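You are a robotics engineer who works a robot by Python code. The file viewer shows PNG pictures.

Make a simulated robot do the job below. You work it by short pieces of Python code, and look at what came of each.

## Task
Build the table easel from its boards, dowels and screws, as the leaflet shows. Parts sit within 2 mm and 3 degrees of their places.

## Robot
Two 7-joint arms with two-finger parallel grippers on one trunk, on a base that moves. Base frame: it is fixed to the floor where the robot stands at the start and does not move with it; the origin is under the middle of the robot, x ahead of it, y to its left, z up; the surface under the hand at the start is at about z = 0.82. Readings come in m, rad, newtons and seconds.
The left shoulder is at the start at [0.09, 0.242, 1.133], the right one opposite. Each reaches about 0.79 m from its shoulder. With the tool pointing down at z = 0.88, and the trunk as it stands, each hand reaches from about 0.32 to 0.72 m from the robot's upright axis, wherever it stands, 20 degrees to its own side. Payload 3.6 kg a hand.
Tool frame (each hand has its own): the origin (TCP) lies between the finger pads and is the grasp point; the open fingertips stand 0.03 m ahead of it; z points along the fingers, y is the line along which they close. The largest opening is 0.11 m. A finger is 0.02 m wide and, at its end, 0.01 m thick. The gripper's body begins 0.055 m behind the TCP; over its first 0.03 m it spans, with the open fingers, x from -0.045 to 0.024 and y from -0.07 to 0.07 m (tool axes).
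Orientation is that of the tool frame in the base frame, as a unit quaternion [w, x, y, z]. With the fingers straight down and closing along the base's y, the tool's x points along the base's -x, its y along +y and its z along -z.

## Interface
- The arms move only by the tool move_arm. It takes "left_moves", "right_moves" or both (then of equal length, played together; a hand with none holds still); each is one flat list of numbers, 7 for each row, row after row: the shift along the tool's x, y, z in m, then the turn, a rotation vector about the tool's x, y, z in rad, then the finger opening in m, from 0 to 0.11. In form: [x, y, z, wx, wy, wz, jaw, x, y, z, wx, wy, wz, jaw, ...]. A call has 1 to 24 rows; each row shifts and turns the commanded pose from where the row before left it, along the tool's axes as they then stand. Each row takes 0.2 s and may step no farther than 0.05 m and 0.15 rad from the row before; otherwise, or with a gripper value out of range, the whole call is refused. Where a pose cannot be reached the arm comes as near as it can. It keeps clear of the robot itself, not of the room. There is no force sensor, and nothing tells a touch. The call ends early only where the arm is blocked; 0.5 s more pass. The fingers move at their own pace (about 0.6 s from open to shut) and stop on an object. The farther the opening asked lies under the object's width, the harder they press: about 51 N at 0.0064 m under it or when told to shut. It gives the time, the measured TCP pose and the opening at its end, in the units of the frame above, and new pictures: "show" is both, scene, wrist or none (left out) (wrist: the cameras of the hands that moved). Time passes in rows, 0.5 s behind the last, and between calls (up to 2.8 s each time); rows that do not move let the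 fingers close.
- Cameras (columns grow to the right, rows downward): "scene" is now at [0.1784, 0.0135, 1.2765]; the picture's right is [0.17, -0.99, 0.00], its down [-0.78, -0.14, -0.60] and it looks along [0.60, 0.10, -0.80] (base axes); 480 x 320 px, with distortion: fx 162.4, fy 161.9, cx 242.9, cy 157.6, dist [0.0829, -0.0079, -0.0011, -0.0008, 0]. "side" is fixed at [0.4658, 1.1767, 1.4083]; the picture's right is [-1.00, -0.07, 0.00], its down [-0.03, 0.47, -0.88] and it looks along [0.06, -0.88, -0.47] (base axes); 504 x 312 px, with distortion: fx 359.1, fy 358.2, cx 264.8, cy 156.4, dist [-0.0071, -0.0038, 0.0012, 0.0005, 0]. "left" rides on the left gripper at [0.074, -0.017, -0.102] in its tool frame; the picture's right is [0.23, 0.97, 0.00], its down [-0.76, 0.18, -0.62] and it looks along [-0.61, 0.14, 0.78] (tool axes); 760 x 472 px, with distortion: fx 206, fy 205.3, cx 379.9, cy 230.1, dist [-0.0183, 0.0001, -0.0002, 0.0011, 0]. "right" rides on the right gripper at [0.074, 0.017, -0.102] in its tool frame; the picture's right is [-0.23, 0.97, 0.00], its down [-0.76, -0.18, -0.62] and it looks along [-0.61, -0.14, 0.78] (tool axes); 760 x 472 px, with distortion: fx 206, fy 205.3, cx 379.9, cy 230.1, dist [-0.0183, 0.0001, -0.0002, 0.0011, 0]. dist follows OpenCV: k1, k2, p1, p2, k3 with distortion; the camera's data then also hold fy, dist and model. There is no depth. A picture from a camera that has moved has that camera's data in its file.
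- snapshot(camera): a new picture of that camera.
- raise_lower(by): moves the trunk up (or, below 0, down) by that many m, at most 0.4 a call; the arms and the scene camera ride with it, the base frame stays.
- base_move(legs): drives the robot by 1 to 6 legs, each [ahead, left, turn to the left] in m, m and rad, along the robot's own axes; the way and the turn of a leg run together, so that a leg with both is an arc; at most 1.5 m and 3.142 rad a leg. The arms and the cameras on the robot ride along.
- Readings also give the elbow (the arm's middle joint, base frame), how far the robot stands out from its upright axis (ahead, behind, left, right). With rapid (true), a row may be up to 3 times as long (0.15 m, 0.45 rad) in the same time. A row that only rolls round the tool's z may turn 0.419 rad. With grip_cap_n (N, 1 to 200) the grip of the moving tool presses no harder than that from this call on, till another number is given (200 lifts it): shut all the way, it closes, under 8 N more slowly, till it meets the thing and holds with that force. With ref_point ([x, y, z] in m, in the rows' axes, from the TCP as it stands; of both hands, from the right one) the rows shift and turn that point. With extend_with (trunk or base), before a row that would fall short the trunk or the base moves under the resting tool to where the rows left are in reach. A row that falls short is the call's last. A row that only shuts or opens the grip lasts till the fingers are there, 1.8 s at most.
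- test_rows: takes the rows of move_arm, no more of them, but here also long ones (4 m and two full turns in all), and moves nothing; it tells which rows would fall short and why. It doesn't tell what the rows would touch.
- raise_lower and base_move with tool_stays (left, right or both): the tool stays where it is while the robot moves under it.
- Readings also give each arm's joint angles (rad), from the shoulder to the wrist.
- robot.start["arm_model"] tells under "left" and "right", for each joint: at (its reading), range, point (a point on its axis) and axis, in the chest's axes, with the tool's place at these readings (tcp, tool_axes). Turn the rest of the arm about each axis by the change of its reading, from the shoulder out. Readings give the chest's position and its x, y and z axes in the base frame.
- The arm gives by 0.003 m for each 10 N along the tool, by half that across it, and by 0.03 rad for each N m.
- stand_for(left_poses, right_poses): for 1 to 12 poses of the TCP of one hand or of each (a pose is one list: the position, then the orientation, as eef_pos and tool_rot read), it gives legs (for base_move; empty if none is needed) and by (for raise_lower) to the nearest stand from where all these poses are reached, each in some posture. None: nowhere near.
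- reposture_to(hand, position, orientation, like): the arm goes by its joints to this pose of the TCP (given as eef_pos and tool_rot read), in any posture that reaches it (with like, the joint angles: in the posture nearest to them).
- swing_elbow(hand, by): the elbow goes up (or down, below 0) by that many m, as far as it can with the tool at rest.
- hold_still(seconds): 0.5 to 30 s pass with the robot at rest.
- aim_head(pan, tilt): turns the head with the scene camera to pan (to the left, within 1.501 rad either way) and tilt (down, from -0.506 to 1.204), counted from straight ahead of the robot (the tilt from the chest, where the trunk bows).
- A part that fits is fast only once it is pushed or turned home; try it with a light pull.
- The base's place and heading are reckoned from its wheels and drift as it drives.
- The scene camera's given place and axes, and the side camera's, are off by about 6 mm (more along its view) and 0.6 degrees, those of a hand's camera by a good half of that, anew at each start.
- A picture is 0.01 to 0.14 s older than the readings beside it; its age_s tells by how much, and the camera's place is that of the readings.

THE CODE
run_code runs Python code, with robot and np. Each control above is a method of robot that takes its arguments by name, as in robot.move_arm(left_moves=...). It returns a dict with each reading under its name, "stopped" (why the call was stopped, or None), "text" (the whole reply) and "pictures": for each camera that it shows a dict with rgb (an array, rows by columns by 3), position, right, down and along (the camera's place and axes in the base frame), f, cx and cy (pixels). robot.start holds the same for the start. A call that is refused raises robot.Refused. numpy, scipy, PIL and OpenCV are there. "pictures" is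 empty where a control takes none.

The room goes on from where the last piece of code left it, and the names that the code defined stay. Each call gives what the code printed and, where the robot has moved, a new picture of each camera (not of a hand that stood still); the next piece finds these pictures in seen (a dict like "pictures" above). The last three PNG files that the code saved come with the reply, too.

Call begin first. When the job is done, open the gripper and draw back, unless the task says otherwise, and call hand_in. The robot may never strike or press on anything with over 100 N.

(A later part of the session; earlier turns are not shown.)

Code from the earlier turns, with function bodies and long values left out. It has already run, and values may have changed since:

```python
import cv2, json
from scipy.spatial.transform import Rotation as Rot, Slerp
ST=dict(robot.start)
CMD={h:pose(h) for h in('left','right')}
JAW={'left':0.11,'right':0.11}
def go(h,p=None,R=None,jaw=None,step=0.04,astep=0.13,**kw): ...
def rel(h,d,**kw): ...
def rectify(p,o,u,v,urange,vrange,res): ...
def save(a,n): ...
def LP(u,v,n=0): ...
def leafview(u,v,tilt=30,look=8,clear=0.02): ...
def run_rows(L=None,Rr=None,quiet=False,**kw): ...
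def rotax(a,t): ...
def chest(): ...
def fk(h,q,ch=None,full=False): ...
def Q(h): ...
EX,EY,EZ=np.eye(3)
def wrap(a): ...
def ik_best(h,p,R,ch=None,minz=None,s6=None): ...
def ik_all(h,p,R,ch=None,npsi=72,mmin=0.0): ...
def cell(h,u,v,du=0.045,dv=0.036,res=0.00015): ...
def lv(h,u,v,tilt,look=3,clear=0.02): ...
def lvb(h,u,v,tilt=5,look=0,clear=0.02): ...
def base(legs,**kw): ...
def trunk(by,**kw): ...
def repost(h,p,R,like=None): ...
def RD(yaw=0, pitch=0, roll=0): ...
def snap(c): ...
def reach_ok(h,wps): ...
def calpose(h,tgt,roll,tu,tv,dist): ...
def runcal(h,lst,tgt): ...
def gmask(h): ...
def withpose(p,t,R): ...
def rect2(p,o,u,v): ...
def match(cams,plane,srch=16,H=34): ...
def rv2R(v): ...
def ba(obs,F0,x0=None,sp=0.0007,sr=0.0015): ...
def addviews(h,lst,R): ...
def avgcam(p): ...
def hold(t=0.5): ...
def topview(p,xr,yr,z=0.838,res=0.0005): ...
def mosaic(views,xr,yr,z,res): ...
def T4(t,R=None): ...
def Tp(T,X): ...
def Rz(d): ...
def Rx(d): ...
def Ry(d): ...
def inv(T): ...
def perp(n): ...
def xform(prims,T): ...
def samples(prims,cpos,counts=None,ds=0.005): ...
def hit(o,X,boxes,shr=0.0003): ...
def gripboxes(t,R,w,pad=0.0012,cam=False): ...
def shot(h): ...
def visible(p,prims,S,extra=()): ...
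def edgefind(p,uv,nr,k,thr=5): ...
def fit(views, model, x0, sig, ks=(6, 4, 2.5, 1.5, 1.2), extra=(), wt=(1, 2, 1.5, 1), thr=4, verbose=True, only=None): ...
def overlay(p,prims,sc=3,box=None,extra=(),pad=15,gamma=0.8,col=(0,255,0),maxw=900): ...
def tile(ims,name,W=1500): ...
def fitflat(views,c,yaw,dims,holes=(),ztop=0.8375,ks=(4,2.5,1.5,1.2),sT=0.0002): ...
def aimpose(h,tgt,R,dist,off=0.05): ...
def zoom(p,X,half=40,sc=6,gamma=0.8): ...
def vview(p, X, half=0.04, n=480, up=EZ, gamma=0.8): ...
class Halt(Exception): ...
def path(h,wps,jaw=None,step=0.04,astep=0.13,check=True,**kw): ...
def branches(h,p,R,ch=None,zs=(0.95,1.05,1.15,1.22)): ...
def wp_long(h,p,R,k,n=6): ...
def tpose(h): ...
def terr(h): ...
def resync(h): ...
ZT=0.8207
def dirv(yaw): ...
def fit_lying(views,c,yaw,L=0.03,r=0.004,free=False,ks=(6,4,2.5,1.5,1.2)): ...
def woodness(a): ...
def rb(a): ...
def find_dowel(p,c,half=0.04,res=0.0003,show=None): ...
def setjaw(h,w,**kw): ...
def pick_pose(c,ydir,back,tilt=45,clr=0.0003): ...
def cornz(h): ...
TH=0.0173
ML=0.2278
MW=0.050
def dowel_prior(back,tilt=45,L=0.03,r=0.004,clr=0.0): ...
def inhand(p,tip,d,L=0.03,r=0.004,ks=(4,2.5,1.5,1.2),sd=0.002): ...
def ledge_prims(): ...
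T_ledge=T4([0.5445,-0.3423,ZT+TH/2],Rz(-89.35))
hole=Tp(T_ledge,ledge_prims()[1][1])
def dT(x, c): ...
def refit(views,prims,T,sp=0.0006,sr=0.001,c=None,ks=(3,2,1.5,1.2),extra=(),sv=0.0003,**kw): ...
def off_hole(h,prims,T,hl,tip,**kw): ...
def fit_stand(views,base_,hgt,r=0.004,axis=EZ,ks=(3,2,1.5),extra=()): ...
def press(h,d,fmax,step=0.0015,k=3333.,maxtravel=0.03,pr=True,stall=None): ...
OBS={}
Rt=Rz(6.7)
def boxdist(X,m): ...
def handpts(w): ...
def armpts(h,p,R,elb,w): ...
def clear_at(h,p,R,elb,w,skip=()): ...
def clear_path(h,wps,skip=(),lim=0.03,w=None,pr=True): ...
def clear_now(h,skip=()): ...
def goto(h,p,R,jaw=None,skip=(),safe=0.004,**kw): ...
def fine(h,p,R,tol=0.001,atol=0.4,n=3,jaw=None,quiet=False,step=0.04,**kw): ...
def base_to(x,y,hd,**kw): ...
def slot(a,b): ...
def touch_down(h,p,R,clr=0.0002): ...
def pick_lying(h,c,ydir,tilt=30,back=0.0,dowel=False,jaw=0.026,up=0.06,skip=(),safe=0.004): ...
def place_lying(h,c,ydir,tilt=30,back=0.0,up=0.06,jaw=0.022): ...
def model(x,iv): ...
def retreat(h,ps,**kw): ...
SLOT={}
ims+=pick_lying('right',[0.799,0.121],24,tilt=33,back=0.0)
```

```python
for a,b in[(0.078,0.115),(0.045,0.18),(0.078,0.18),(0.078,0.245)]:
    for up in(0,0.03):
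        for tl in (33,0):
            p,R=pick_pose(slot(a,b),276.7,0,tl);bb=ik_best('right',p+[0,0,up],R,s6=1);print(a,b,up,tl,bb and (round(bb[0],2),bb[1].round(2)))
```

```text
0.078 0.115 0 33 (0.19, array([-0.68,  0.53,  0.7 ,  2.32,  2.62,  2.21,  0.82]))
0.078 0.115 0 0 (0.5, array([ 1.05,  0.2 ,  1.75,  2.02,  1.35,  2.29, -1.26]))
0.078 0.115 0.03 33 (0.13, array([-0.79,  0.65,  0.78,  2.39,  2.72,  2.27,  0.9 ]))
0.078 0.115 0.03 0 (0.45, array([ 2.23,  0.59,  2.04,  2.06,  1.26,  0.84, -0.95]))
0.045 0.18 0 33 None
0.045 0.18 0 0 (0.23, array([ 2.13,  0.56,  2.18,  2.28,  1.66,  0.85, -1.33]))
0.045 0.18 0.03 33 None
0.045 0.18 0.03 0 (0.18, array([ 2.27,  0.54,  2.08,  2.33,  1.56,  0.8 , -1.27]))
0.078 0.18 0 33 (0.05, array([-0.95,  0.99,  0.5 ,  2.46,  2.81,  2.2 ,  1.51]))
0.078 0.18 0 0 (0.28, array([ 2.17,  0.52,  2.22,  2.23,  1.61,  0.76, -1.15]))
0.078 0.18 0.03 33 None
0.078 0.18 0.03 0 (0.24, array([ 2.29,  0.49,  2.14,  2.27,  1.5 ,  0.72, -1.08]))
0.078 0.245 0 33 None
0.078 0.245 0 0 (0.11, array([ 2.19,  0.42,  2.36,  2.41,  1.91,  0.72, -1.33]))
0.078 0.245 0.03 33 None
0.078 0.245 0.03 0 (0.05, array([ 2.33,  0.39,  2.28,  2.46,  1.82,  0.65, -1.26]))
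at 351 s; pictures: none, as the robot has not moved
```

```python
def goto(h,p,R,jaw=None,skip=(),safe=0.004,**kw):
    p=np.array(p,float);msgs=[]
    rv=Rot.from_matrix(CMD[h][1].T@R).as_rotvec()
    for k in (0,-1 if rv[2]>0 else 1):
        wps=[(p,R)] if k==0 else wp_long(h,p,R,k,12)
        ok,t=reach_ok(h,wps)
        if ok:
            c=clear_path(h,wps,skip,w=max(JAW[h],jaw or 0),lim=0.019)
            if c<safe: msgs.append('clearance %.3f'%c);continue
            r=path(h,wps,jaw,check=False,**kw)
            if r['bad']: raise Halt('ended early')
            return r
        msgs.append(t[:160])
    raise Halt(msgs)
ims=place_lying('right',[0.60,-0.17],24,33,0.0)
ims+=pick_lying('right',[0.60,-0.17],24,tilt=0,back=0.0)
goto('right',[0.48,-0.38,0.93],RD(140,0),quiet=True)
ims+=place_lying('right',slot(0.078,0.115),276.7,0,0.0);SLOT['s2']=slot(0.078,0.115);print(Q('right'),ST['right_elbow'])
tile(ims,'a.png')
goto('right',[0.48,-0.38,0.94],RD(140,0),quiet=True)
goto('right',[0.66,-0.17,0.96],RD(195,0),quiet=True)
ims+=pick_lying('right',[0.759,-0.0185],15,tilt=5,back=0.0);clear_now('right')
retreat('right',[[0.64,-0.18,0.95]])
goto('right',[0.48,-0.38,0.93],RD(140,0),quiet=True)
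ims+=place_lying('right',slot(0.045,0.18),276.7,5,0.0,up=0.04);SLOT['s3']=slot(0.045,0.18)
tile(ims,'a.png')
```

```text
picked, width 0.0058 0.0058
[ 1.419  2.238 -1.728  2.093 -1.981  1.332  1.243] [0.1503, -0.4684, 1.2255]
  near {'tools': (0.014, 'hand', [0.77, -0.02, 0.87])}
  picked, width 0.0054 0.0054
  clear right {'table': (0.078, 'hand'), 'block': (0.042, 'hand'), 'tools': (0.017, 'hand')}
at 390 s; pictures: scene, right, side, a.png
```

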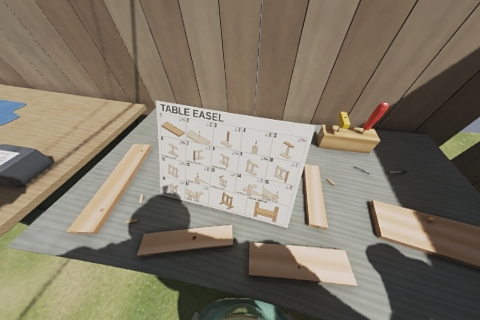

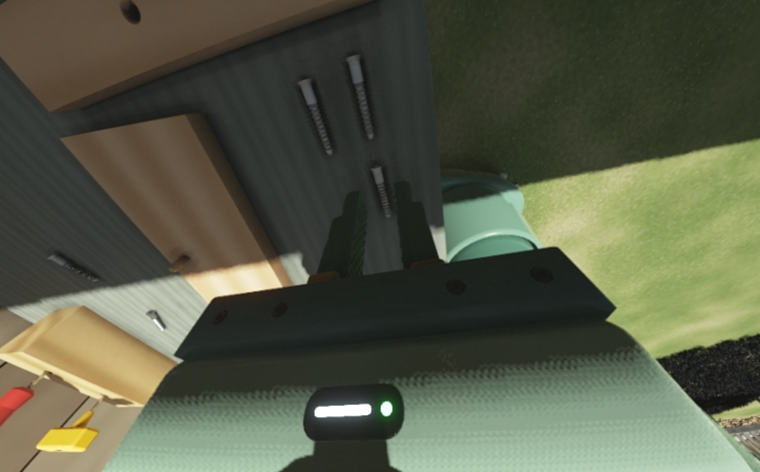

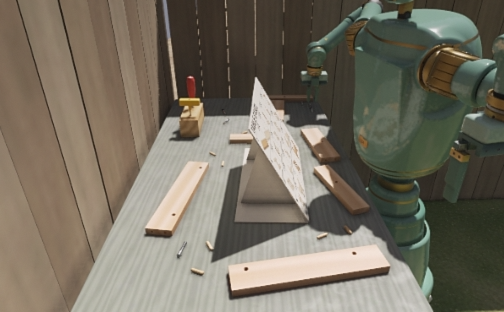

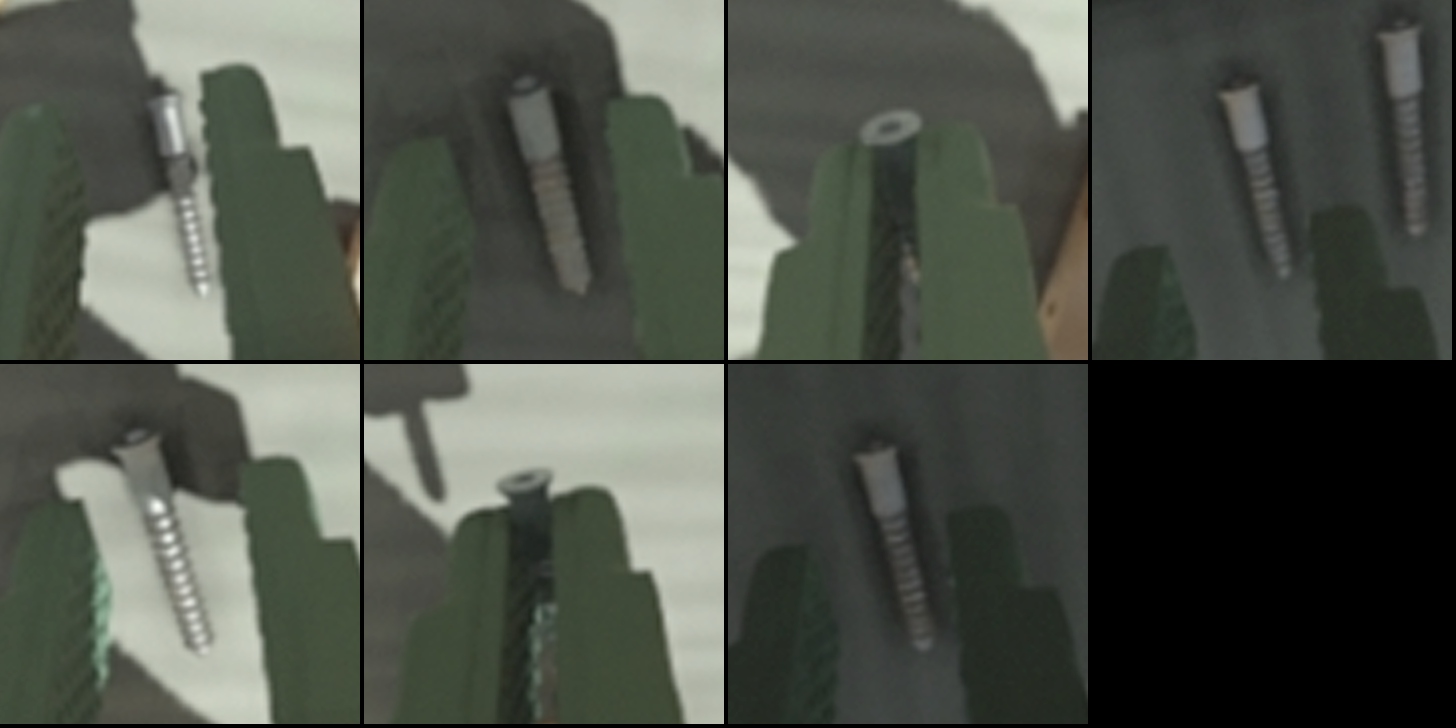

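```python
goto('right',[0.48,-0.38,0.94],RD(140,0),quiet=True)
goto('right',[0.66,-0.27,0.96],RD(180,-10),quiet=True);A=shot('right')
def grid(p,c,half=(0.05,0.05),z=None,res=0.0002):
    z=ZT+0.004 if z is None else z
    a=topview(p,(c[0]-half[0],c[0]+half[0]),(c[1]-half[1],c[1]+half[1]),z,res).astype(np.float32)
    a=np.ascontiguousarray((255*np.clip(a/np.percentile(a,99.7),0,1)**0.7).astype(np.uint8))
    for x in np.arange(np.ceil((c[0]-half[0])*100),(c[0]+half[0])*100):
        v=int(round((c[0]+half[0]-x/100)/res));cv2.line(a,(0,v),(10,v),(255,0,0))
        if x%2==0:cv2.putText(a,'%d'%(x*10),(12,v+4),0,0.4,(255,0,0))
    for y in np.arange(np.ceil((c[1]-half[1])*100),(c[1]+half[1])*100):
        u=int(round((c[1]+half[1]-y/100)/res));cv2.line(a,(u,0),(u,10),(255,0,0))
        if y%2==0:cv2.putText(a,'%d'%(y*10),(u-14,24),0,0.4,(255,0,0))
    return a
tile([grid(A,[0.73,-0.2]),grid(A,[0.76,-0.32])],'a.png')
```

```text
at 394 s; pictures: scene, right, side, a.png
```

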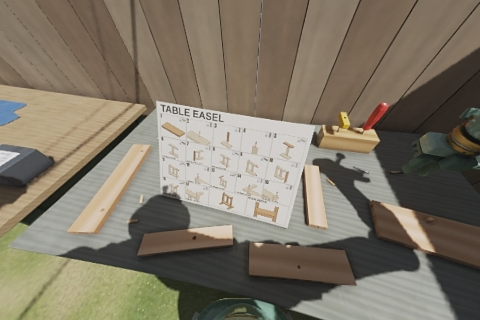

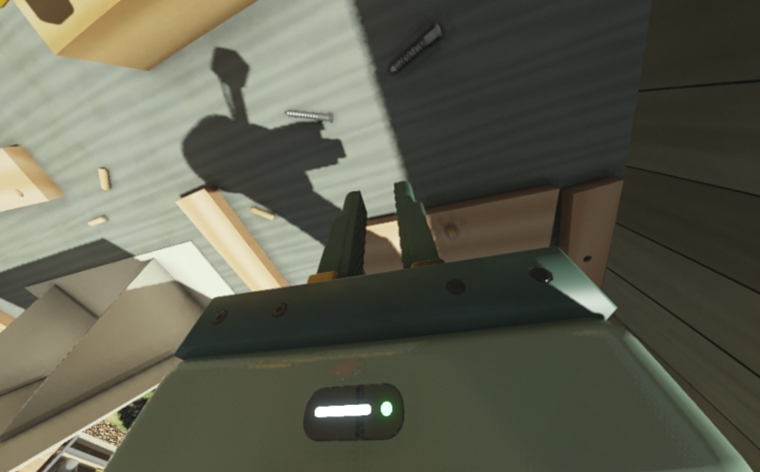

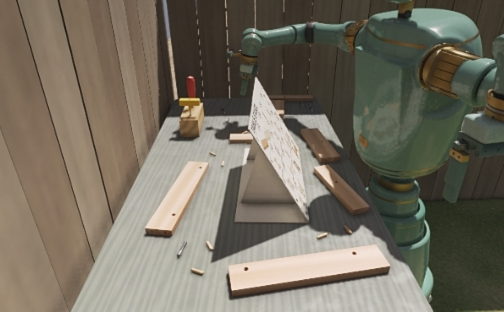

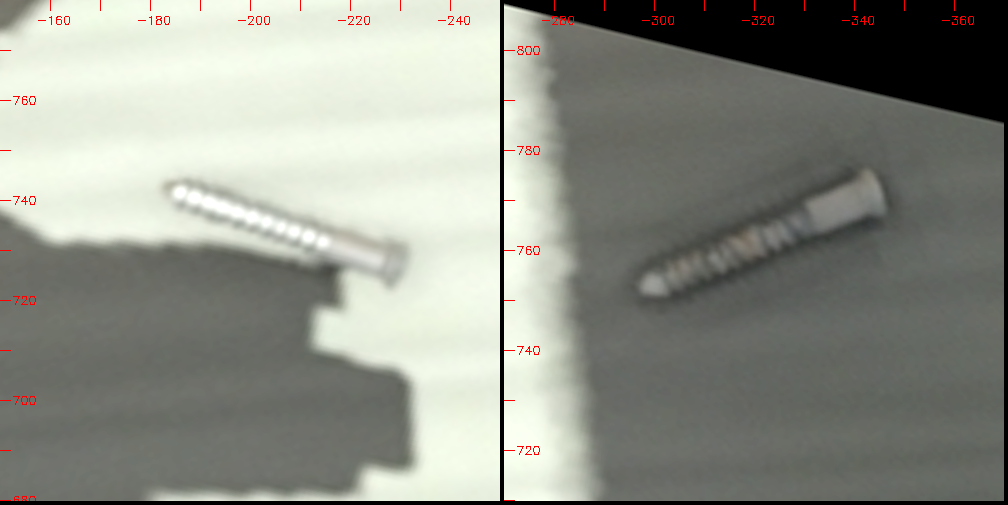

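```python
ims=pick_lying('right',[0.762,-0.321],112,tilt=3,back=0.0)
goto('right',[0.5,-0.38,0.94],RD(280,-3),quiet=True)
ims+=place_lying('right',slot(0.078,0.18),96.7,3,0.0,up=0.04);SLOT['s4']=slot(0.078,0.18)
goto('right',[0.5,-0.38,0.94],RD(270,-20),quiet=True)
ims+=pick_lying('right',[0.735,-0.207],71.8,tilt=30,back=0.0)
goto('right',[0.5,-0.34,0.94],RD(270,-30),quiet=True)
ims+=place_lying('right',slot(0.045,0.245),96.7,30,0.0,up=0.04);SLOT['s5']=slot(0.045,0.245)
tile(ims,'a.png')
goto('right',[0.5,-0.3,0.94],RD(260,-40),quiet=True)
ims+=pick_lying('right',[0.6404,-0.1033],50,tilt=40,dowel=True)
goto('right',[0.5,-0.28,0.93],RD(270,-40),quiet=True)
ims+=place_lying('right',slot(0.078,0.305),96.7,40,0.0,up=0.04);SLOT['d1']=slot(0.078,0.305)
tile(ims,'a.png')
```

```text
picked, width 0.0052 0.0052
  picked, width 0.0053 0.0053
  dowel (array([ 0.6415, -0.1028]), np.float64(53.9271377945625), 30.7, 230)
  picked, width 0.0063 0.0063
at 441 s; pictures: scene, right, side, a.png
```

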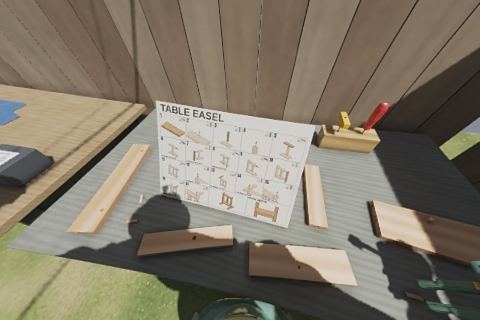

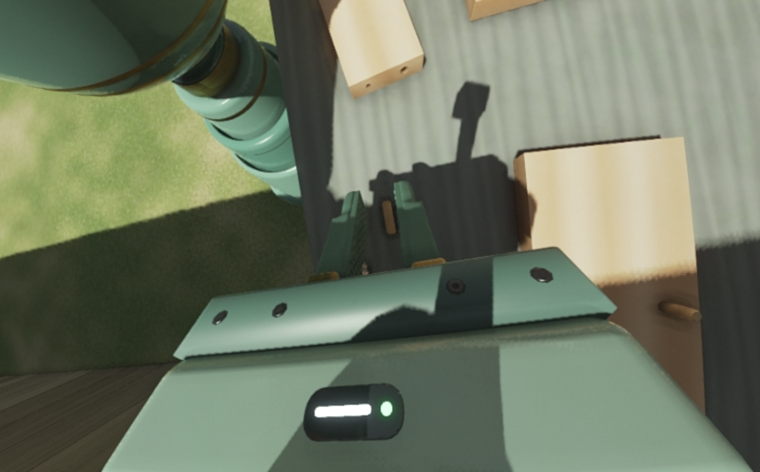

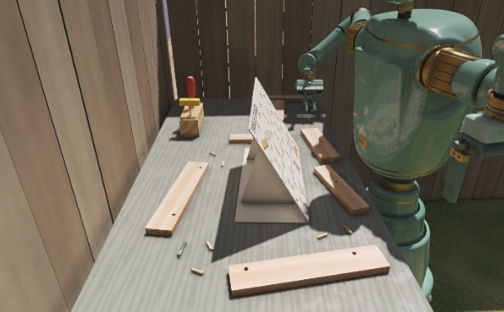

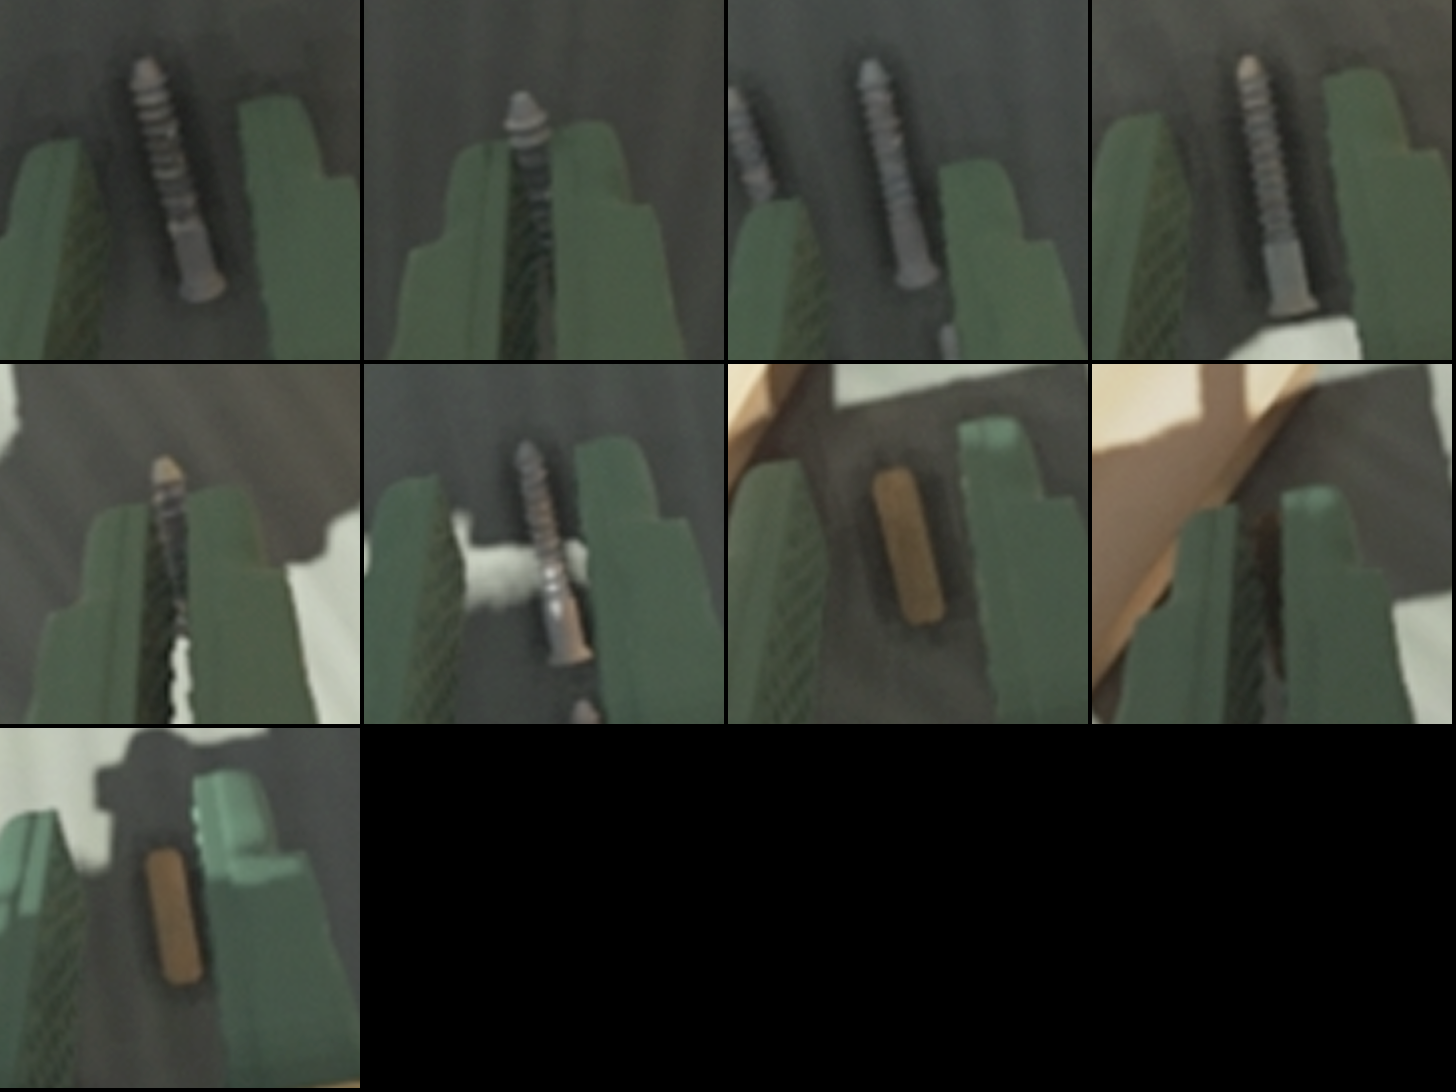

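```python
A=shot('right')
Tn=refit([A],ledge_prims(),T_ledge,sp=[0.01,0.01,0.0003],sr=[1e-4,1e-4,0.02],ks=(14,9,5,3,2));print(refit.x);i0=overlay(A,refit.pr[0],maxw=500)
Dr=Tn@inv(T_ledge);print(Dr)
OBS0={k:list(v) for k,v in OBS.items()}
OBS['leaflet']=xform(OBS0['leaflet'],Dr)
for yd,tl in[(-37,0),(143,0),(143,8),(125,10),(110,20)]:
    p,R=pick_pose([0.7295,0.0826],yd,0,tl);b=ik_best('right',p,R,s6=1)
    print(yd,tl,b and round(b[0],2),{k:round(v[0],3) for k,v in clear_at('right',p,R,b and b[2],0.03).items() if v[0]<0.08})
for yd,tl in[(96.5,30),(96.5,45),(80,40)]:
    p,R=pick_pose([0.6813,0.1488],yd,0,tl);b=ik_best('right',p,R,s6=1)
    print(yd,tl,b and round(b[0],2),{k:(round(v[0],3),v[1]) for k,v in clear_at('right',p,R,b and b[2],0.03).items() if v[0]<0.08})
tile([i0],'a.png')
```

```text
fit: pts [(62, 63)] med px 0.11
[ 0.0047  0.0035  0.0006  0.     -0.      0.0049]
[[ 1.     -0.0049 -0.      0.003 ]
 [ 0.0049  1.     -0.      0.0009]
 [ 0.      0.      1.      0.0006]
 [ 0.      0.      0.      1.    ]]
-37 0 0.6 {'leaflet': 0.01, 'table': 0.02}
143 0 0.62 {'leaflet': 0.007, 'table': 0.02}
143 8 0.53 {'leaflet': 0.007, 'table': 0.02}
125 10 0.6 {'leaflet': 0.02, 'table': 0.02}
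110 20 0.69 {'leaflet': 0.055, 'table': 0.02}
96.5 30 0.82 {'leaflet': (0.015, 'hand'), 'table': (0.02, 'hand')}
96.5 45 0.91 {'leaflet': (0.016, 'hand'), 'table': (0.02, 'hand')}
80 40 0.96 {'leaflet': (0.003, 'hand'), 'table': (0.02, 'hand')}
at 441 s; pictures: a.png
```

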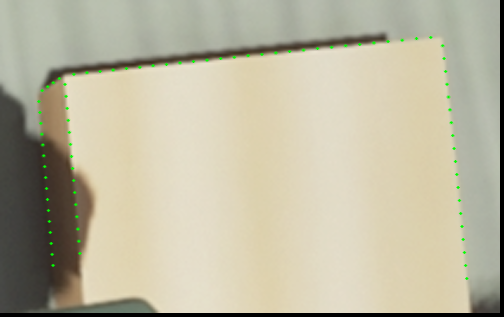

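```python
goto('right',[0.56,-0.22,0.94],RD(280,-30),quiet=True)
goto('right',[0.72,-0.05,0.93],RD(292,-22),quiet=True);clear_now('right')
ims=pick_lying('right',[0.7295,0.0826],113,tilt=22,jaw=0.034,safe=0.015);clear_now('right')
retreat('right',[[0.72,-0.06,0.92]])
ims+=place_lying('right',[0.57,-0.155],96.7,22,0.0);SLOT['d0']=np.array([0.57,-0.155,0])
goto('right',[0.715,-0.03,0.92],RD(286,-40),quiet=True)
goto('right',[0.695,0.1,0.90],RD(286,-40),quiet=True,safe=0.015);clear_now('right')
ims+=pick_lying('right',[0.6813,0.1488],106,tilt=40,jaw=0.028,safe=0.015,up=0.04);clear_now('right')
retreat('right',[[0.715,0.0,0.92],[0.6,-0.2,0.94]])
ims+=place_lying('right',slot(0.045,0.305),96.7,40,0.0,up=0.04);SLOT['d2']=slot(0.045,0.305)
tile(ims,'a.png')
```

```text
near {'tools': (0.017, 'hand', [0.7, -0.07, 0.93])}
  clear right {'block': (0.069, 'hand'), 'tools': (0.019, 'hand')}
  picked, width 0.0059 0.0059
  clear right {'leaflet': (0.071, 'fore')}
  near {'tools': (0.009, 'hand', [0.72, -0.06, 0.92])}
  near {'tools': (0.003, 'hand', [0.72, -0.03, 0.92])}
Traceback (most recent call last):
  File "code64", line 7, in <module>
    goto('right',[0.715,-0.03,0.92],RD(286,-40),quiet=True)
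    ~~~~^^^^^^^^^^^^^^^^^^^^^^^^^^^^^^^^^^^^^^^^^^^^^^^^^^^
  File "code60", line 15, in goto
    raise Halt(msgs)
Halt: ['clearance 0.003', 'right hand would fall short: row 20, 21, 22, 23, 24 (row 20: joint 5, 7 at its end (1 is at the shoulder); short by 0.003 m and 0.07 rad; another posture of the']
at 459 s; pictures: scene, right, side
```

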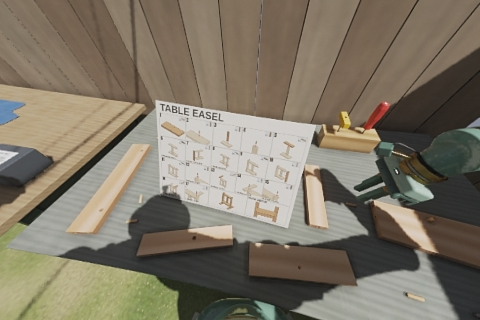

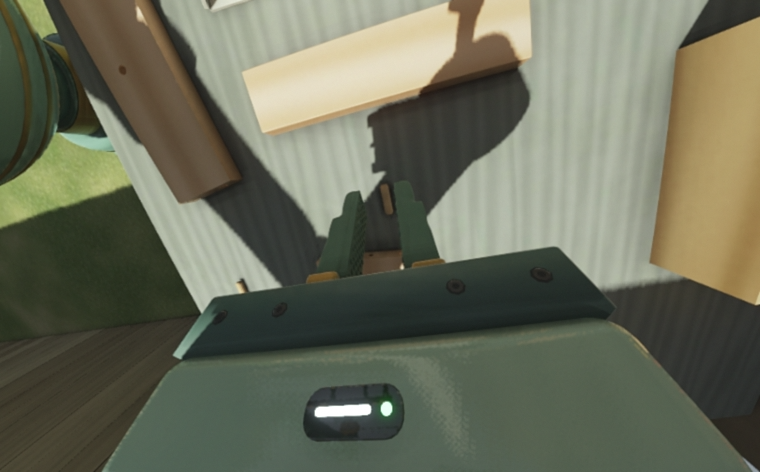

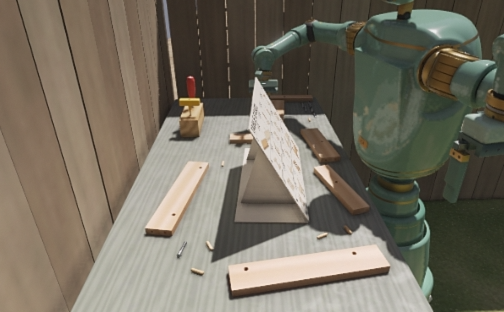

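```python
goto('right',[0.68,-0.03,0.90],RD(282,-40),quiet=True,safe=0.015)
goto('right',[0.688,0.1,0.89],RD(286,-40),quiet=True,safe=0.015);clear_now('right')
ims=pick_lying('right',[0.6813,0.1488],106,tilt=40,jaw=0.028,safe=0.015,up=0.04);clear_now('right')
retreat('right',[[0.68,-0.02,0.90],[0.58,-0.2,0.94]],safe=0.01)
ims+=place_lying('right',slot(0.045,0.305),96.7,40,0.0,up=0.04);SLOT['d2']=slot(0.045,0.305)
goto('right',[0.45,-0.33,0.98],RD(270,-25),quiet=True);A=shot('right')
tile(ims+[grid(A,[0.38,-0.35],(0.09,0.16),res=0.0003)],'a.png')
```

```text
clear right {'leaflet': (0.053, 'hand'), 'table': (0.065, 'hand')}
  picked, width 0.0062 0.0062
  clear right {'leaflet': (0.036, 'hand'), 'table': (0.062, 'hand')}
at 477 s; pictures: scene, right, side, a.png
```

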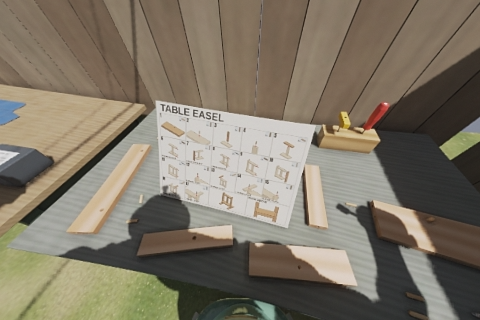

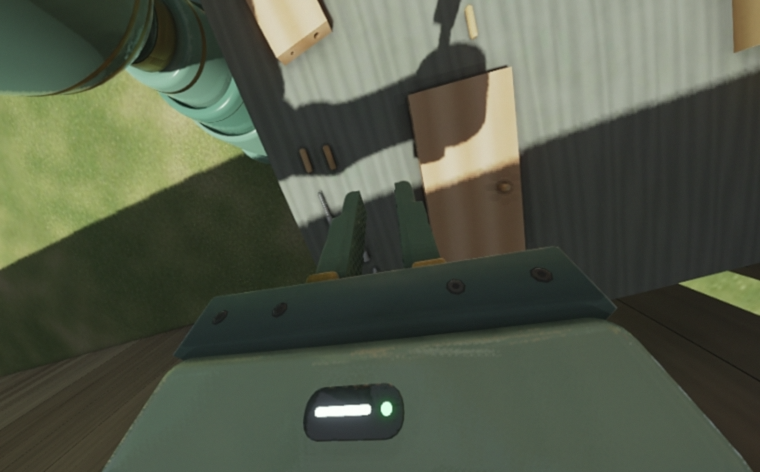

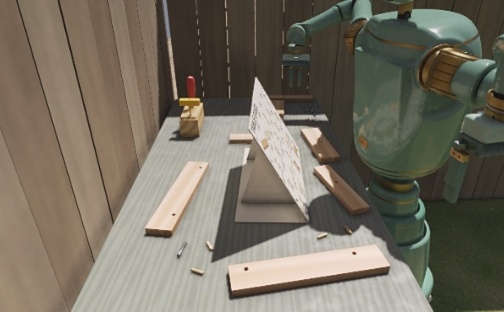

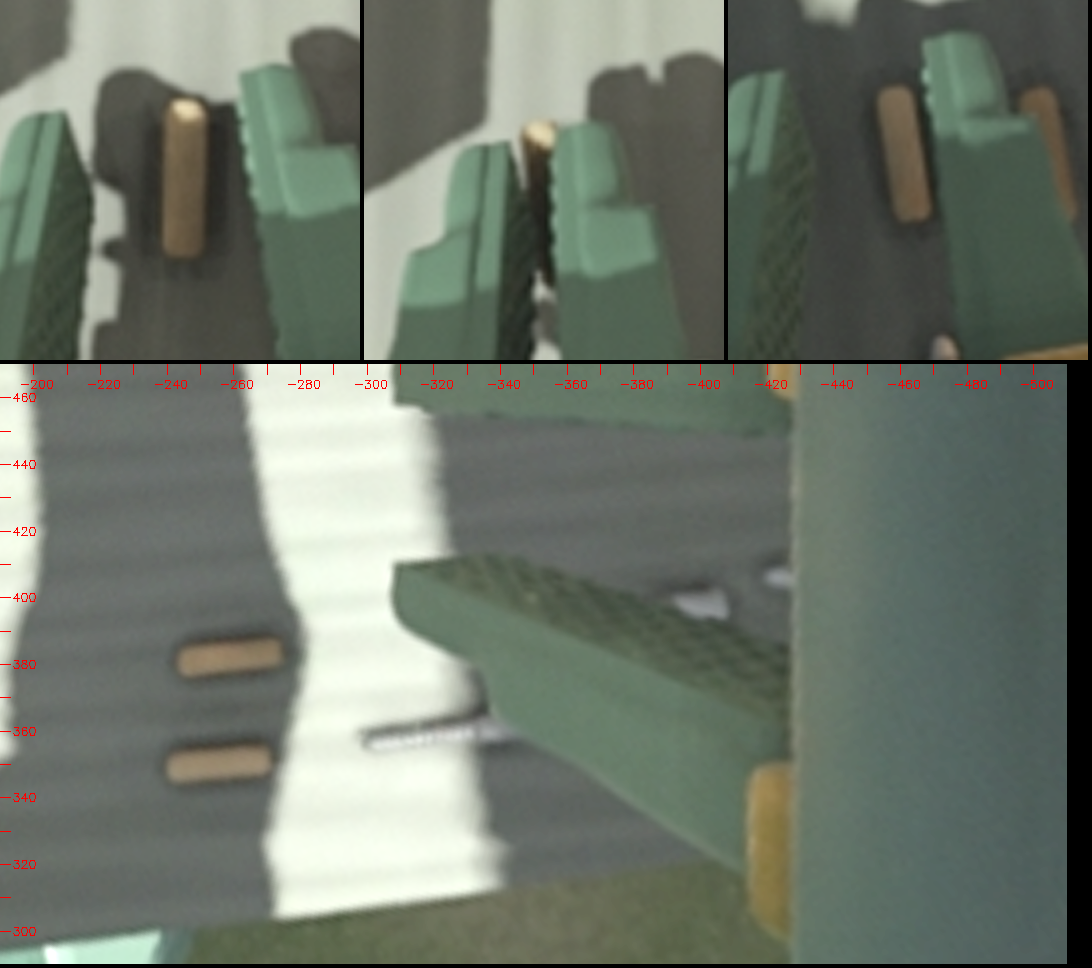

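```python
def chest_at(bx,by,hd,dz=0.0):
    R=Rz(hd);return np.array([bx,by,1.14+dz])+R@np.array([0.073,0,0]),R@Ry(11.2)
for b in[(0,-0.12,0),(0,-0.05,0),(0.02,-0.05,-15),(-0.05,-0.15,0)]:
    print('base',b);ch=chest_at(*b)
    for pit in(45,30,60):
        R=RD(0.65,pit);print(' pitch',pit);branches('right',np.array([0.576,-0.342,0.955])-R@[0,0,0.025],R,ch)
```

```text
base (0, -0.12, 0)
 pitch 45
  s6 1 mg 0.35 [ 0.7   0.26 -0.23  2.17  2.5   2.29  2.65] elb [ 0.26 -0.44  0.88]
  s6 1 mg 0.22 [ 0.66 -0.18  0.05  2.17  2.14  2.31  2.15] elb [ 0.26 -0.31  0.87]
  s6 1 mg 0.20 [ 2.31  0.8  -2.34  2.17 -2.67  1.13 -1.76] elb [ 0.3  -0.57  1.24]
  s6 1 mg 0.20 [-0.83  2.34  0.81  2.17 -2.67  1.13 -1.76] elb [ 0.3  -0.57  1.24]
  s6 -1 mg 0.35 [ 2.21  0.86 -2.21  2.17  1.12 -1.21  1.94] elb [ 0.3  -0.58  1.22]
  s6 -1 mg 0.35 [ 1.5   0.95 -1.36  2.17  1.19 -1.62  1.71] elb [ 0.29 -0.6   1.09]
  s6 -1 mg 0.35 [ 0.94  0.71 -0.66  2.17  1.18 -2.    1.5 ] elb [ 0.28 -0.55  0.97]
  s6 -1 mg 0.35 [ 0.71  0.31 -0.27  2.17  1.05 -2.27  1.22] elb [ 0.26 -0.45  0.89]
 pitch 30
  s6 1 mg 0.53 [ 2.13  0.84 -2.02  1.99 -2.28  1.31 -2.26] elb [ 0.31 -0.58  1.21]
  s6 1 mg 0.23 [ 0.93  0.41 -0.39  1.99  2.55  2.64  2.59] elb [ 0.31 -0.47  0.94]
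  s6 1 mg 0.22 [-0.9   2.34  0.99  1.99 -2.21  1.2  -2.19] elb [ 0.31 -0.57  1.23]
  s6 1 mg 0.15 [ 1.49  0.86 -1.21  1.99 -2.71  1.83 -2.68] elb [ 0.31 -0.58  1.09]
  s6 -1 mg 0.53 [ 2.13  0.84 -2.02  1.99  1.59 -1.31  1.61] elb [ 0.31 -0.58  1.21]
  s6 -1 mg 0.53 [ 1.49  0.86 -1.21  1.99  1.59 -1.83  1.62] elb [ 0.31 -0.58  1.09]
  s6 -1 mg 0.50 [ 1.05  0.59 -0.6   1.99  1.59 -2.36  1.63] elb [ 0.31 -0.52  0.98]
  s6 -1 mg 0.22 [-0.9   2.34  0.99  1.99  1.59 -1.2   1.61] elb [ 0.31 -0.57  1.23]
 pitch 60
  s6 1 mg 0.24 [ 0.47  0.1  -0.12  2.27  2.58  1.8   2.73] elb [ 0.2  -0.39  0.84]
  s6 1 mg 0.07 [ 0.67  0.66 -0.54  2.27  2.79  1.72 -2.88] elb [ 0.23 -0.54  0.92]
  s6 1 mg 0.04 [ 0.47 -0.36  0.14  2.27  2.46  1.75  2.26] elb [ 0.2  -0.26  0.86]
  s6 -1 mg 0.24 [ 2.15  0.86 -2.31  2.27  0.68 -1.34  2.29] elb [ 0.3  -0.58  1.2 ]
  s6 -1 mg 0.24 [ 1.42  1.   -1.45  2.27  0.73 -1.53  1.86] elb [ 0.27 -0.61  1.07]
  s6 -1 mg 0.24 [ 0.78  0.77 -0.68  2.27  0.72 -1.68  1.44] elb [ 0.24 -0.57  0.95]
  s6 -1 mg 0.24 [ 0.53  0.37 -0.29  2.27  0.64 -1.78  1.  ] elb [ 0.21 -0.47  0.87]
base (0, -0.05, 0)
 pitch 45
  s6 1 mg 0.36 [0.65 0.13 0.1  2.15 2.46 2.32 2.27] elb [ 0.26 -0.33  0.87]
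  s6 1 mg 0.25 [-0.66  2.2   0.58  2.15 -2.61  0.91 -1.81] elb [ 0.26 -0.53  1.25]
  s6 1 mg 0.23 [ 2.26  1.07 -2.27  2.15 -2.63  1.07 -2.04] elb [ 0.25 -0.56  1.2 ]
  s6 1 mg 0.10 [ 0.76 -0.3   0.4   2.15  2.11  2.31  1.78] elb [ 0.28 -0.21  0.9 ]
  s6 -1 mg 0.36 [-0.66  2.2   0.58  2.15  1.01 -0.91  1.81] elb [ 0.26 -0.53  1.25]
  s6 -1 mg 0.36 [ 2.19  1.1  -2.17  2.15  1.11 -1.12  1.65] elb [ 0.25 -0.56  1.19]
  s6 -1 mg 0.36 [ 1.17  1.1  -0.97  2.15  1.2  -1.53  1.42] elb [ 0.24 -0.56  1.06]
  s6 -1 mg 0.36 [ 0.73  0.74 -0.33  2.15  1.2  -1.93  1.22] elb [ 0.24 -0.5   0.95]
 pitch 30
  s6 1 mg 0.54 [ 2.13  1.03 -2.    1.97 -2.25  1.28 -2.46] elb [ 0.27 -0.55  1.19]
  s6 1 mg 0.36 [-0.76  2.2   0.8   1.97 -2.11  1.06 -2.33] elb [ 0.27 -0.53  1.24]
  s6 1 mg 0.25 [ 0.85  0.47 -0.18  1.97  2.61  2.6   2.43] elb [ 0.29 -0.43  0.93]
  s6 1 mg 0.13 [ 1.32  1.   -0.99  1.97 -2.68  1.8  -2.87] elb [ 0.27 -0.54  1.07]
  s6 -1 mg 0.54 [ 2.13  1.03 -2.    1.97  1.6  -1.28  1.39] elb [ 0.27 -0.55  1.19]
  s6 -1 mg 0.54 [ 1.32  1.   -0.99  1.97  1.59 -1.8   1.4 ] elb [ 0.27 -0.54  1.07]
  s6 -1 mg 0.53 [ 0.92  0.67 -0.38  1.97  1.59 -2.33  1.41] elb [ 0.28 -0.48  0.97]
  s6 -1 mg 0.36 [-0.76  2.2   0.8   1.97  1.6  -1.06  1.38] elb [ 0.27 -0.53  1.24]
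 pitch 60
  s6 1 mg 0.21 [ 0.51 -0.15  0.28  2.25  2.65  1.83  2.24] elb [ 0.21 -0.25  0.85]
  s6 1 mg 0.01 [0.44 0.3  0.03 2.25 2.85 1.72 2.77] elb [ 0.19 -0.38  0.85]
  s6 -1 mg 0.26 [-0.65  2.28  0.36  2.25  0.42 -1.04  2.42] elb [ 0.27 -0.52  1.26]
  s6 -1 mg 0.26 [ 2.08  1.15 -2.22  2.25  0.59 -1.14  1.97] elb [ 0.24 -0.57  1.17]
  s6 -1 mg 0.26 [ 0.92  1.14 -0.88  2.25  0.73 -1.33  1.5 ] elb [ 0.21 -0.57  1.04]
  s6 -1 mg 0.26 [ 0.5   0.75 -0.27  2.25  0.79 -1.54  1.09] elb [ 0.19 -0.5   0.92]
base (0.02, -0.05, -15)
 pitch 45
  s6 1 mg 0.35 [ 0.76 -0.03 -0.19  1.97  2.52  2.17  2.39] elb [ 0.23 -0.34  0.89]
  s6 1 mg 0.34 [ 2.2   0.64 -2.21  1.97 -2.52  0.91 -1.92] elb [ 0.24 -0.53  1.23]
  s6 1 mg 0.16 [ 1.67  0.77 -1.55  1.97 -2.7   1.32 -2.42] elb [ 0.23 -0.56  1.11]
  s6 1 mg 0.11 [-1.03  2.46  1.05  1.97 -2.54  0.99 -2.02] elb [ 0.24 -0.54  1.21]
  s6 -1 mg 0.54 [ 2.01  0.72 -1.97  1.97  1.15 -1.08  1.6 ] elb [ 0.24 -0.55  1.19]
  s6 -1 mg 0.54 [ 1.44  0.74 -1.27  1.97  1.18 -1.48  1.39] elb [ 0.23 -0.55  1.07]
  s6 -1 mg 0.54 [ 1.01  0.51 -0.7   1.97  1.14 -1.85  1.18] elb [ 0.23 -0.49  0.96]
  s6 -1 mg 0.54 [ 0.8   0.14 -0.31  1.97  0.99 -2.11  0.91] elb [ 0.23 -0.39  0.9 ]
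 pitch 30
  s6 1 mg 0.54 [ 2.08  0.62 -1.97  1.78 -2.12  1.15 -2.46] elb [ 0.26 -0.53  1.21]
  s6 1 mg 0.34 [ 0.98  0.12 -0.35  1.78  2.5   2.52  2.36] elb [ 0.27 -0.4   0.94]
  s6 1 mg 0.20 [ 1.6   0.65 -1.33  1.78 -2.56  1.64 -2.8 ] elb [ 0.26 -0.54  1.1 ]
  s6 1 mg 0.14 [ 0.91 -0.26 -0.01  1.78  1.92  2.63  1.82] elb [ 0.28 -0.29  0.93]
  s6 -1 mg 0.73 [ 1.94  0.65 -1.79  1.78  1.62 -1.3   1.32] elb [ 0.26 -0.54  1.18]
  s6 -1 mg 0.73 [ 1.46  0.61 -1.14  1.78  1.55 -1.79  1.33] elb [ 0.26 -0.53  1.07]
  s6 -1 mg 0.61 [ 1.12  0.36 -0.63  1.78  1.47 -2.25  1.3 ] elb [ 0.26 -0.46  0.98]
  s6 -1 mg 0.26 [ 0.95  0.01 -0.25  1.78  1.28 -2.6   1.15] elb [ 0.27 -0.36  0.93]
 pitch 60
  s6 1 mg 0.19 [ 0.55 -0.21 -0.05  2.09  2.66  1.72  2.38] elb [ 0.19 -0.28  0.86]
  s6 1 mg 0.01 [ 0.64  0.22 -0.34  2.09  2.86  1.64  2.88] elb [ 0.18 -0.4   0.87]
  s6 -1 mg 0.43 [ 1.98  0.75 -2.09  2.09  0.62 -1.08  1.98] elb [ 0.23 -0.56  1.18]
  s6 -1 mg 0.43 [ 1.37  0.82 -1.35  2.09  0.73 -1.28  1.53] elb [ 0.2  -0.57  1.05]
  s6 -1 mg 0.43 [ 0.88  0.6  -0.73  2.09  0.75 -1.48  1.12] elb [ 0.19 -0.51  0.94]
  s6 -1 mg 0.43 [ 0.64  0.22 -0.34  2.09  0.7  -1.64  0.72] elb [ 0.18 -0.4   0.87]
base (-0.05, -0.15, 0)
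 pitch 45
  s6 1 mg 0.42 [ 0.78  0.05 -0.2   1.95  2.41  2.16  2.58] elb [ 0.24 -0.4   0.89]
  s6 1 mg 0.30 [ 2.22  0.66 -2.25  1.95 -2.56  1.08 -1.81] elb [ 0.29 -0.56  1.23]
  s6 1 mg 0.13 [-1.01  2.44  1.01  1.95 -2.6   1.16 -1.9 ] elb [ 0.28 -0.57  1.21]
  s6 1 mg 0.05 [ 1.69  0.8  -1.57  1.95 -2.81  1.48 -2.29] elb [ 0.28 -0.59  1.12]
  s6 -1 mg 0.57 [ 1.98  0.76 -1.94  1.95  1.18 -1.28  1.81] elb [ 0.28 -0.59  1.18]
  s6 -1 mg 0.57 [ 1.4   0.76 -1.21  1.95  1.17 -1.67  1.61] elb [ 0.27 -0.59  1.06]
  s6 -1 mg 0.57 [ 0.99  0.51 -0.64  1.95  1.07 -1.99  1.38] elb [ 0.26 -0.53  0.96]
  s6 -1 mg 0.53 [ 0.8   0.13 -0.26  1.95  0.84 -2.16  1.04] elb [ 0.24 -0.43  0.9 ]
 pitch 30
  s6 1 mg 0.60 [ 2.02  0.69 -1.9   1.75 -2.26  1.32 -2.35] elb [ 0.29 -0.57  1.19]
  s6 1 mg 0.35 [ 1.01  0.22 -0.37  1.75  2.48  2.51  2.57] elb [ 0.28 -0.45  0.95]
  s6 1 mg 0.24 [ 0.94 -0.16 -0.01  1.75  1.93  2.59  2.06] elb [ 0.27 -0.34  0.93]
  s6 1 mg 0.13 [ 1.52  0.69 -1.22  1.75 -2.73  1.81 -2.73] elb [ 0.3  -0.57  1.08]
  s6 -1 mg 0.76 [ 1.93  0.71 -1.77  1.75  1.61 -1.42  1.54] elb [ 0.3  -0.57  1.17]
  s6 -1 mg 0.76 [ 1.43  0.66 -1.1   1.75  1.53 -1.9   1.54] elb [ 0.3  -0.56  1.06]
  s6 -1 mg 0.53 [ 1.1   0.39 -0.57  1.75  1.42 -2.34  1.48] elb [ 0.29 -0.5   0.97]
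  s6 -1 mg 0.26 [ 0.94 -0.12 -0.05  1.75  0.96 -2.6   1.08] elb [ 0.27 -0.35  0.93]
 pitch 60
  s6 1 mg 0.31 [ 0.58 -0.06 -0.12  2.06  2.52  1.69  2.7 ] elb [ 0.19 -0.37  0.86]
  s6 1 mg 0.08 [ 0.82  0.54 -0.63  2.06  2.78  1.67 -2.88] elb [ 0.22 -0.54  0.93]
  s6 -1 mg 0.45 [ 1.99  0.76 -2.1   2.06  0.74 -1.31  2.16] elb [ 0.28 -0.59  1.18]
  s6 -1 mg 0.45 [ 1.38  0.83 -1.36  2.06  0.75 -1.51  1.76] elb [ 0.26 -0.6   1.05]
  s6 -1 mg 0.45 [ 0.88  0.61 -0.73  2.06  0.67 -1.66  1.36] elb [ 0.23 -0.55  0.94]
  s6 -1 mg 0.45 [ 0.65  0.23 -0.33  2.06  0.53 -1.71  0.92] elb [ 0.2  -0.45  0.87]
at 477 s; pictures: none, as the robot has not moved
```

```python
def mast_prims(): # origin centre; x along width, y thickness, z length
    return [('box',np.eye(4),(MW,TH,ML)),('hole',np.array([0,0,ML/2]),EZ,0.0038),('hole',np.array([0,0,-ML/2]),-EZ,0.0038)]
def lying_mast(c,yaw): # z (length) along yaw, y up
    d=dirv(yaw);return T4([c[0],c[1],ZT+TH/2],np.array([np.cross(EZ,d),EZ,d]).T)
FLAT=dict(sp=[0.006,0.006,0.0003],sr=[2e-4,2e-4,0.03],ks=(8,5,3,2,1.3))
goto('right',[0.62,-0.16,0.96],RD(200,0),jaw=0.075,quiet=True)
goto('right',[0.645,-0.05,0.91],RD(187.5,0),quiet=True,safe=0.015);A=shot('right');clear_now('right')
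T_m=refit([A],mast_prims(),lying_mast([0.575,-0.047],7.5),**FLAT);print(T_m[:3,3],refit.x);i0=overlay(A,refit.pr[0],maxw=500)
g=Tp(T_m,[0,0,0.055]);yw=np.degrees(np.arctan2(T_m[1,2],T_m[0,2]));g[2]=ZT+0.033;R=RD(180+yw,0)
fine('right',g+[0,0,0.025],R,safe=0.012);go('right',g,R,step=0.012,quiet=True);setjaw('right',0);print(ST['right_width']);clear_now('right')
rel('right',[0,0,0.04],quiet=True);B=shot('right');tile([i0,B['rgb']],'a.png')
```

```text
clear right {'leaflet': (0.031, 'hand'), 'table': (0.078, 'hand')}
 fit: pts [(84, 84)] med px 0.08
[ 0.5737 -0.0482  0.8294] [-0.0013 -0.0012  0.      0.      0.     -0.0013]
right fine err [-0.6 -0.   0. ] 0.45 deg iters 2
0.0496
  clear right {'leaflet': (0.03, 'hand'), 'table': (0.023, 'hand')}
at 486 s; pictures: scene, right, side, a.png
```

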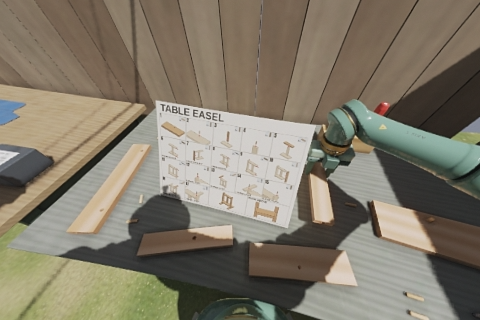

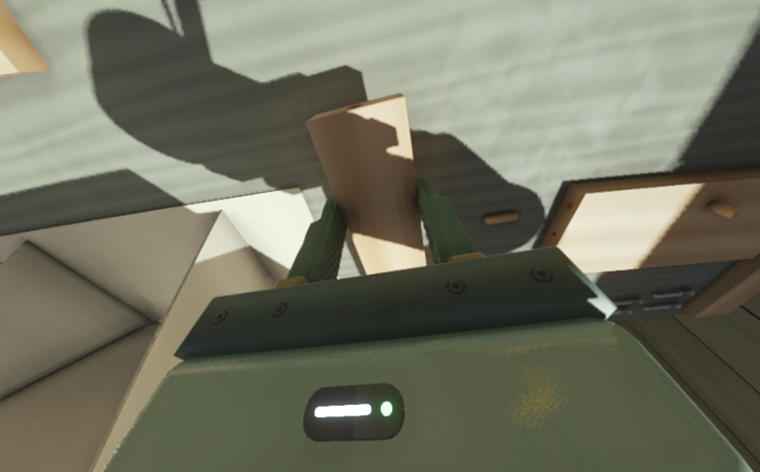

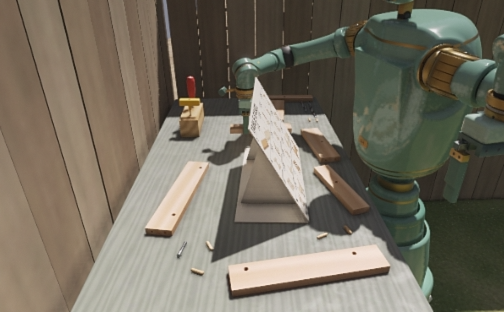

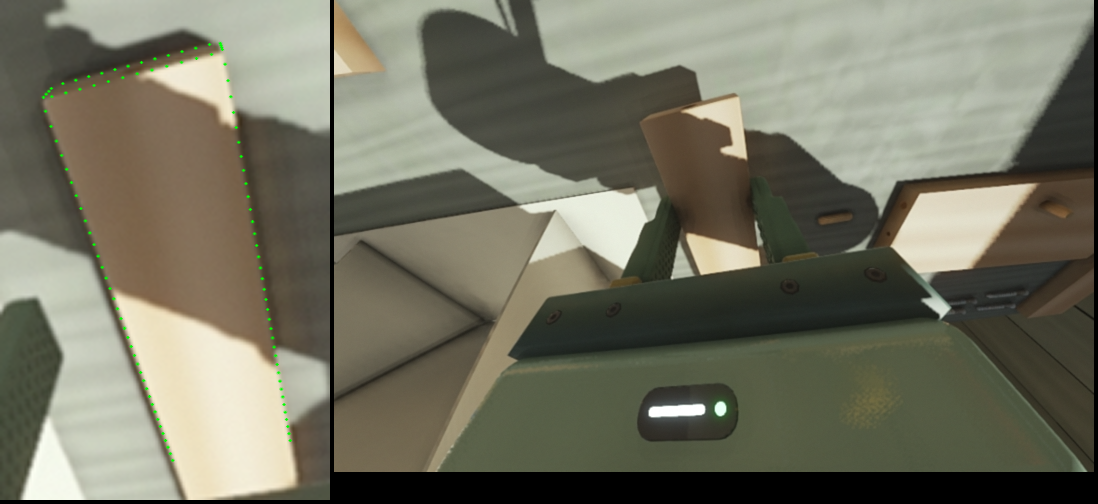

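```python
rel('right',[0,-0.03,0.02],quiet=True)
g2=np.array([0.68,-0.14,ZT+0.033])+dirv(80)*0.055;R=RD(260,0)
goto('right',g2+[0,0,0.05],R,quiet=True,safe=0.012);fine('right',g2+[0,0,0.012],R,tol=0.002,n=2)
go('right',g2-[0,0,0.0005],R,step=0.006,quiet=True);setjaw('right',0.072);rel('right',[0,0,0.05],quiet=True)
p,R=pick_pose([0.68,-0.14],80,-0.005,45,clr=0.0015)
goto('right',p+[0,0,0.045],R,quiet=True,safe=0.012);A=shot('right')
T_m=refit([A],mast_prims(),lying_mast([0.68,-0.14],80),**FLAT);print(T_m[:3,3],refit.x);i0=overlay(A,refit.pr[0],maxw=500)
yw=np.degrees(np.arctan2(T_m[1,2],T_m[0,2]));p,R=pick_pose(T_m[:2,3],yw,-0.005,45,clr=0.0012)
fine('right',p+[0,0,0.02],R,safe=0.012);go('right',p,R,step=0.008,quiet=True);print(cornz('right'));setjaw('right',0);print(ST['right_width'])
B=shot('right');T_m=refit([B],mast_prims(),T_m,sp=[0.002,0.002,0.0003],sr=[3e-4,3e-4,0.01]);print(refit.x)
G_m=inv(T4(*B['T']))@T_m;print(G_m)
rel('right',[0,0,0.08],quiet=True);C=shot('right');Tm2=refit([C],mast_prims(),T4(*C['T'])@G_m,sp=0.001,sr=0.01,c=C['T'][0]);print(refit.x,refit.sd)
tile([i0,overlay(C,refit.pr[0],maxw=600)],'a.png')
```

```text
right fine err [1.9 2.9 1.3] 0.13 deg iters 1
 fit: pts [(66, 66)] med px 0.08
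[ 0.6825 -0.136   0.8293] [ 0.0025  0.004  -0.0001 -0.      0.     -0.0052]
right fine err [0.7 0.4 0.2] 0.33 deg iters 1
0.001032241123548494
0.0493
 fit: pts [(48, 48)] med px 0.10
[-0.0002 -0.0004 -0.0003 -0.     -0.     -0.001 ]
[[ 0.0023  0.7086  0.7056 -0.0093]
 [-1.      0.0063 -0.003  -0.0001]
 [-0.0066 -0.7056  0.7086  0.0217]
 [ 0.      0.      0.      1.    ]]
 fit: pts [(48, 48)] med px 0.09
[ 0.0003  0.0002 -0.0002 -0.0004  0.0006  0.0024] [0.0003 0.0006 0.0005 0.0061 0.0069 0.0023]
at 499 s; pictures: scene, right, side, a.png
```

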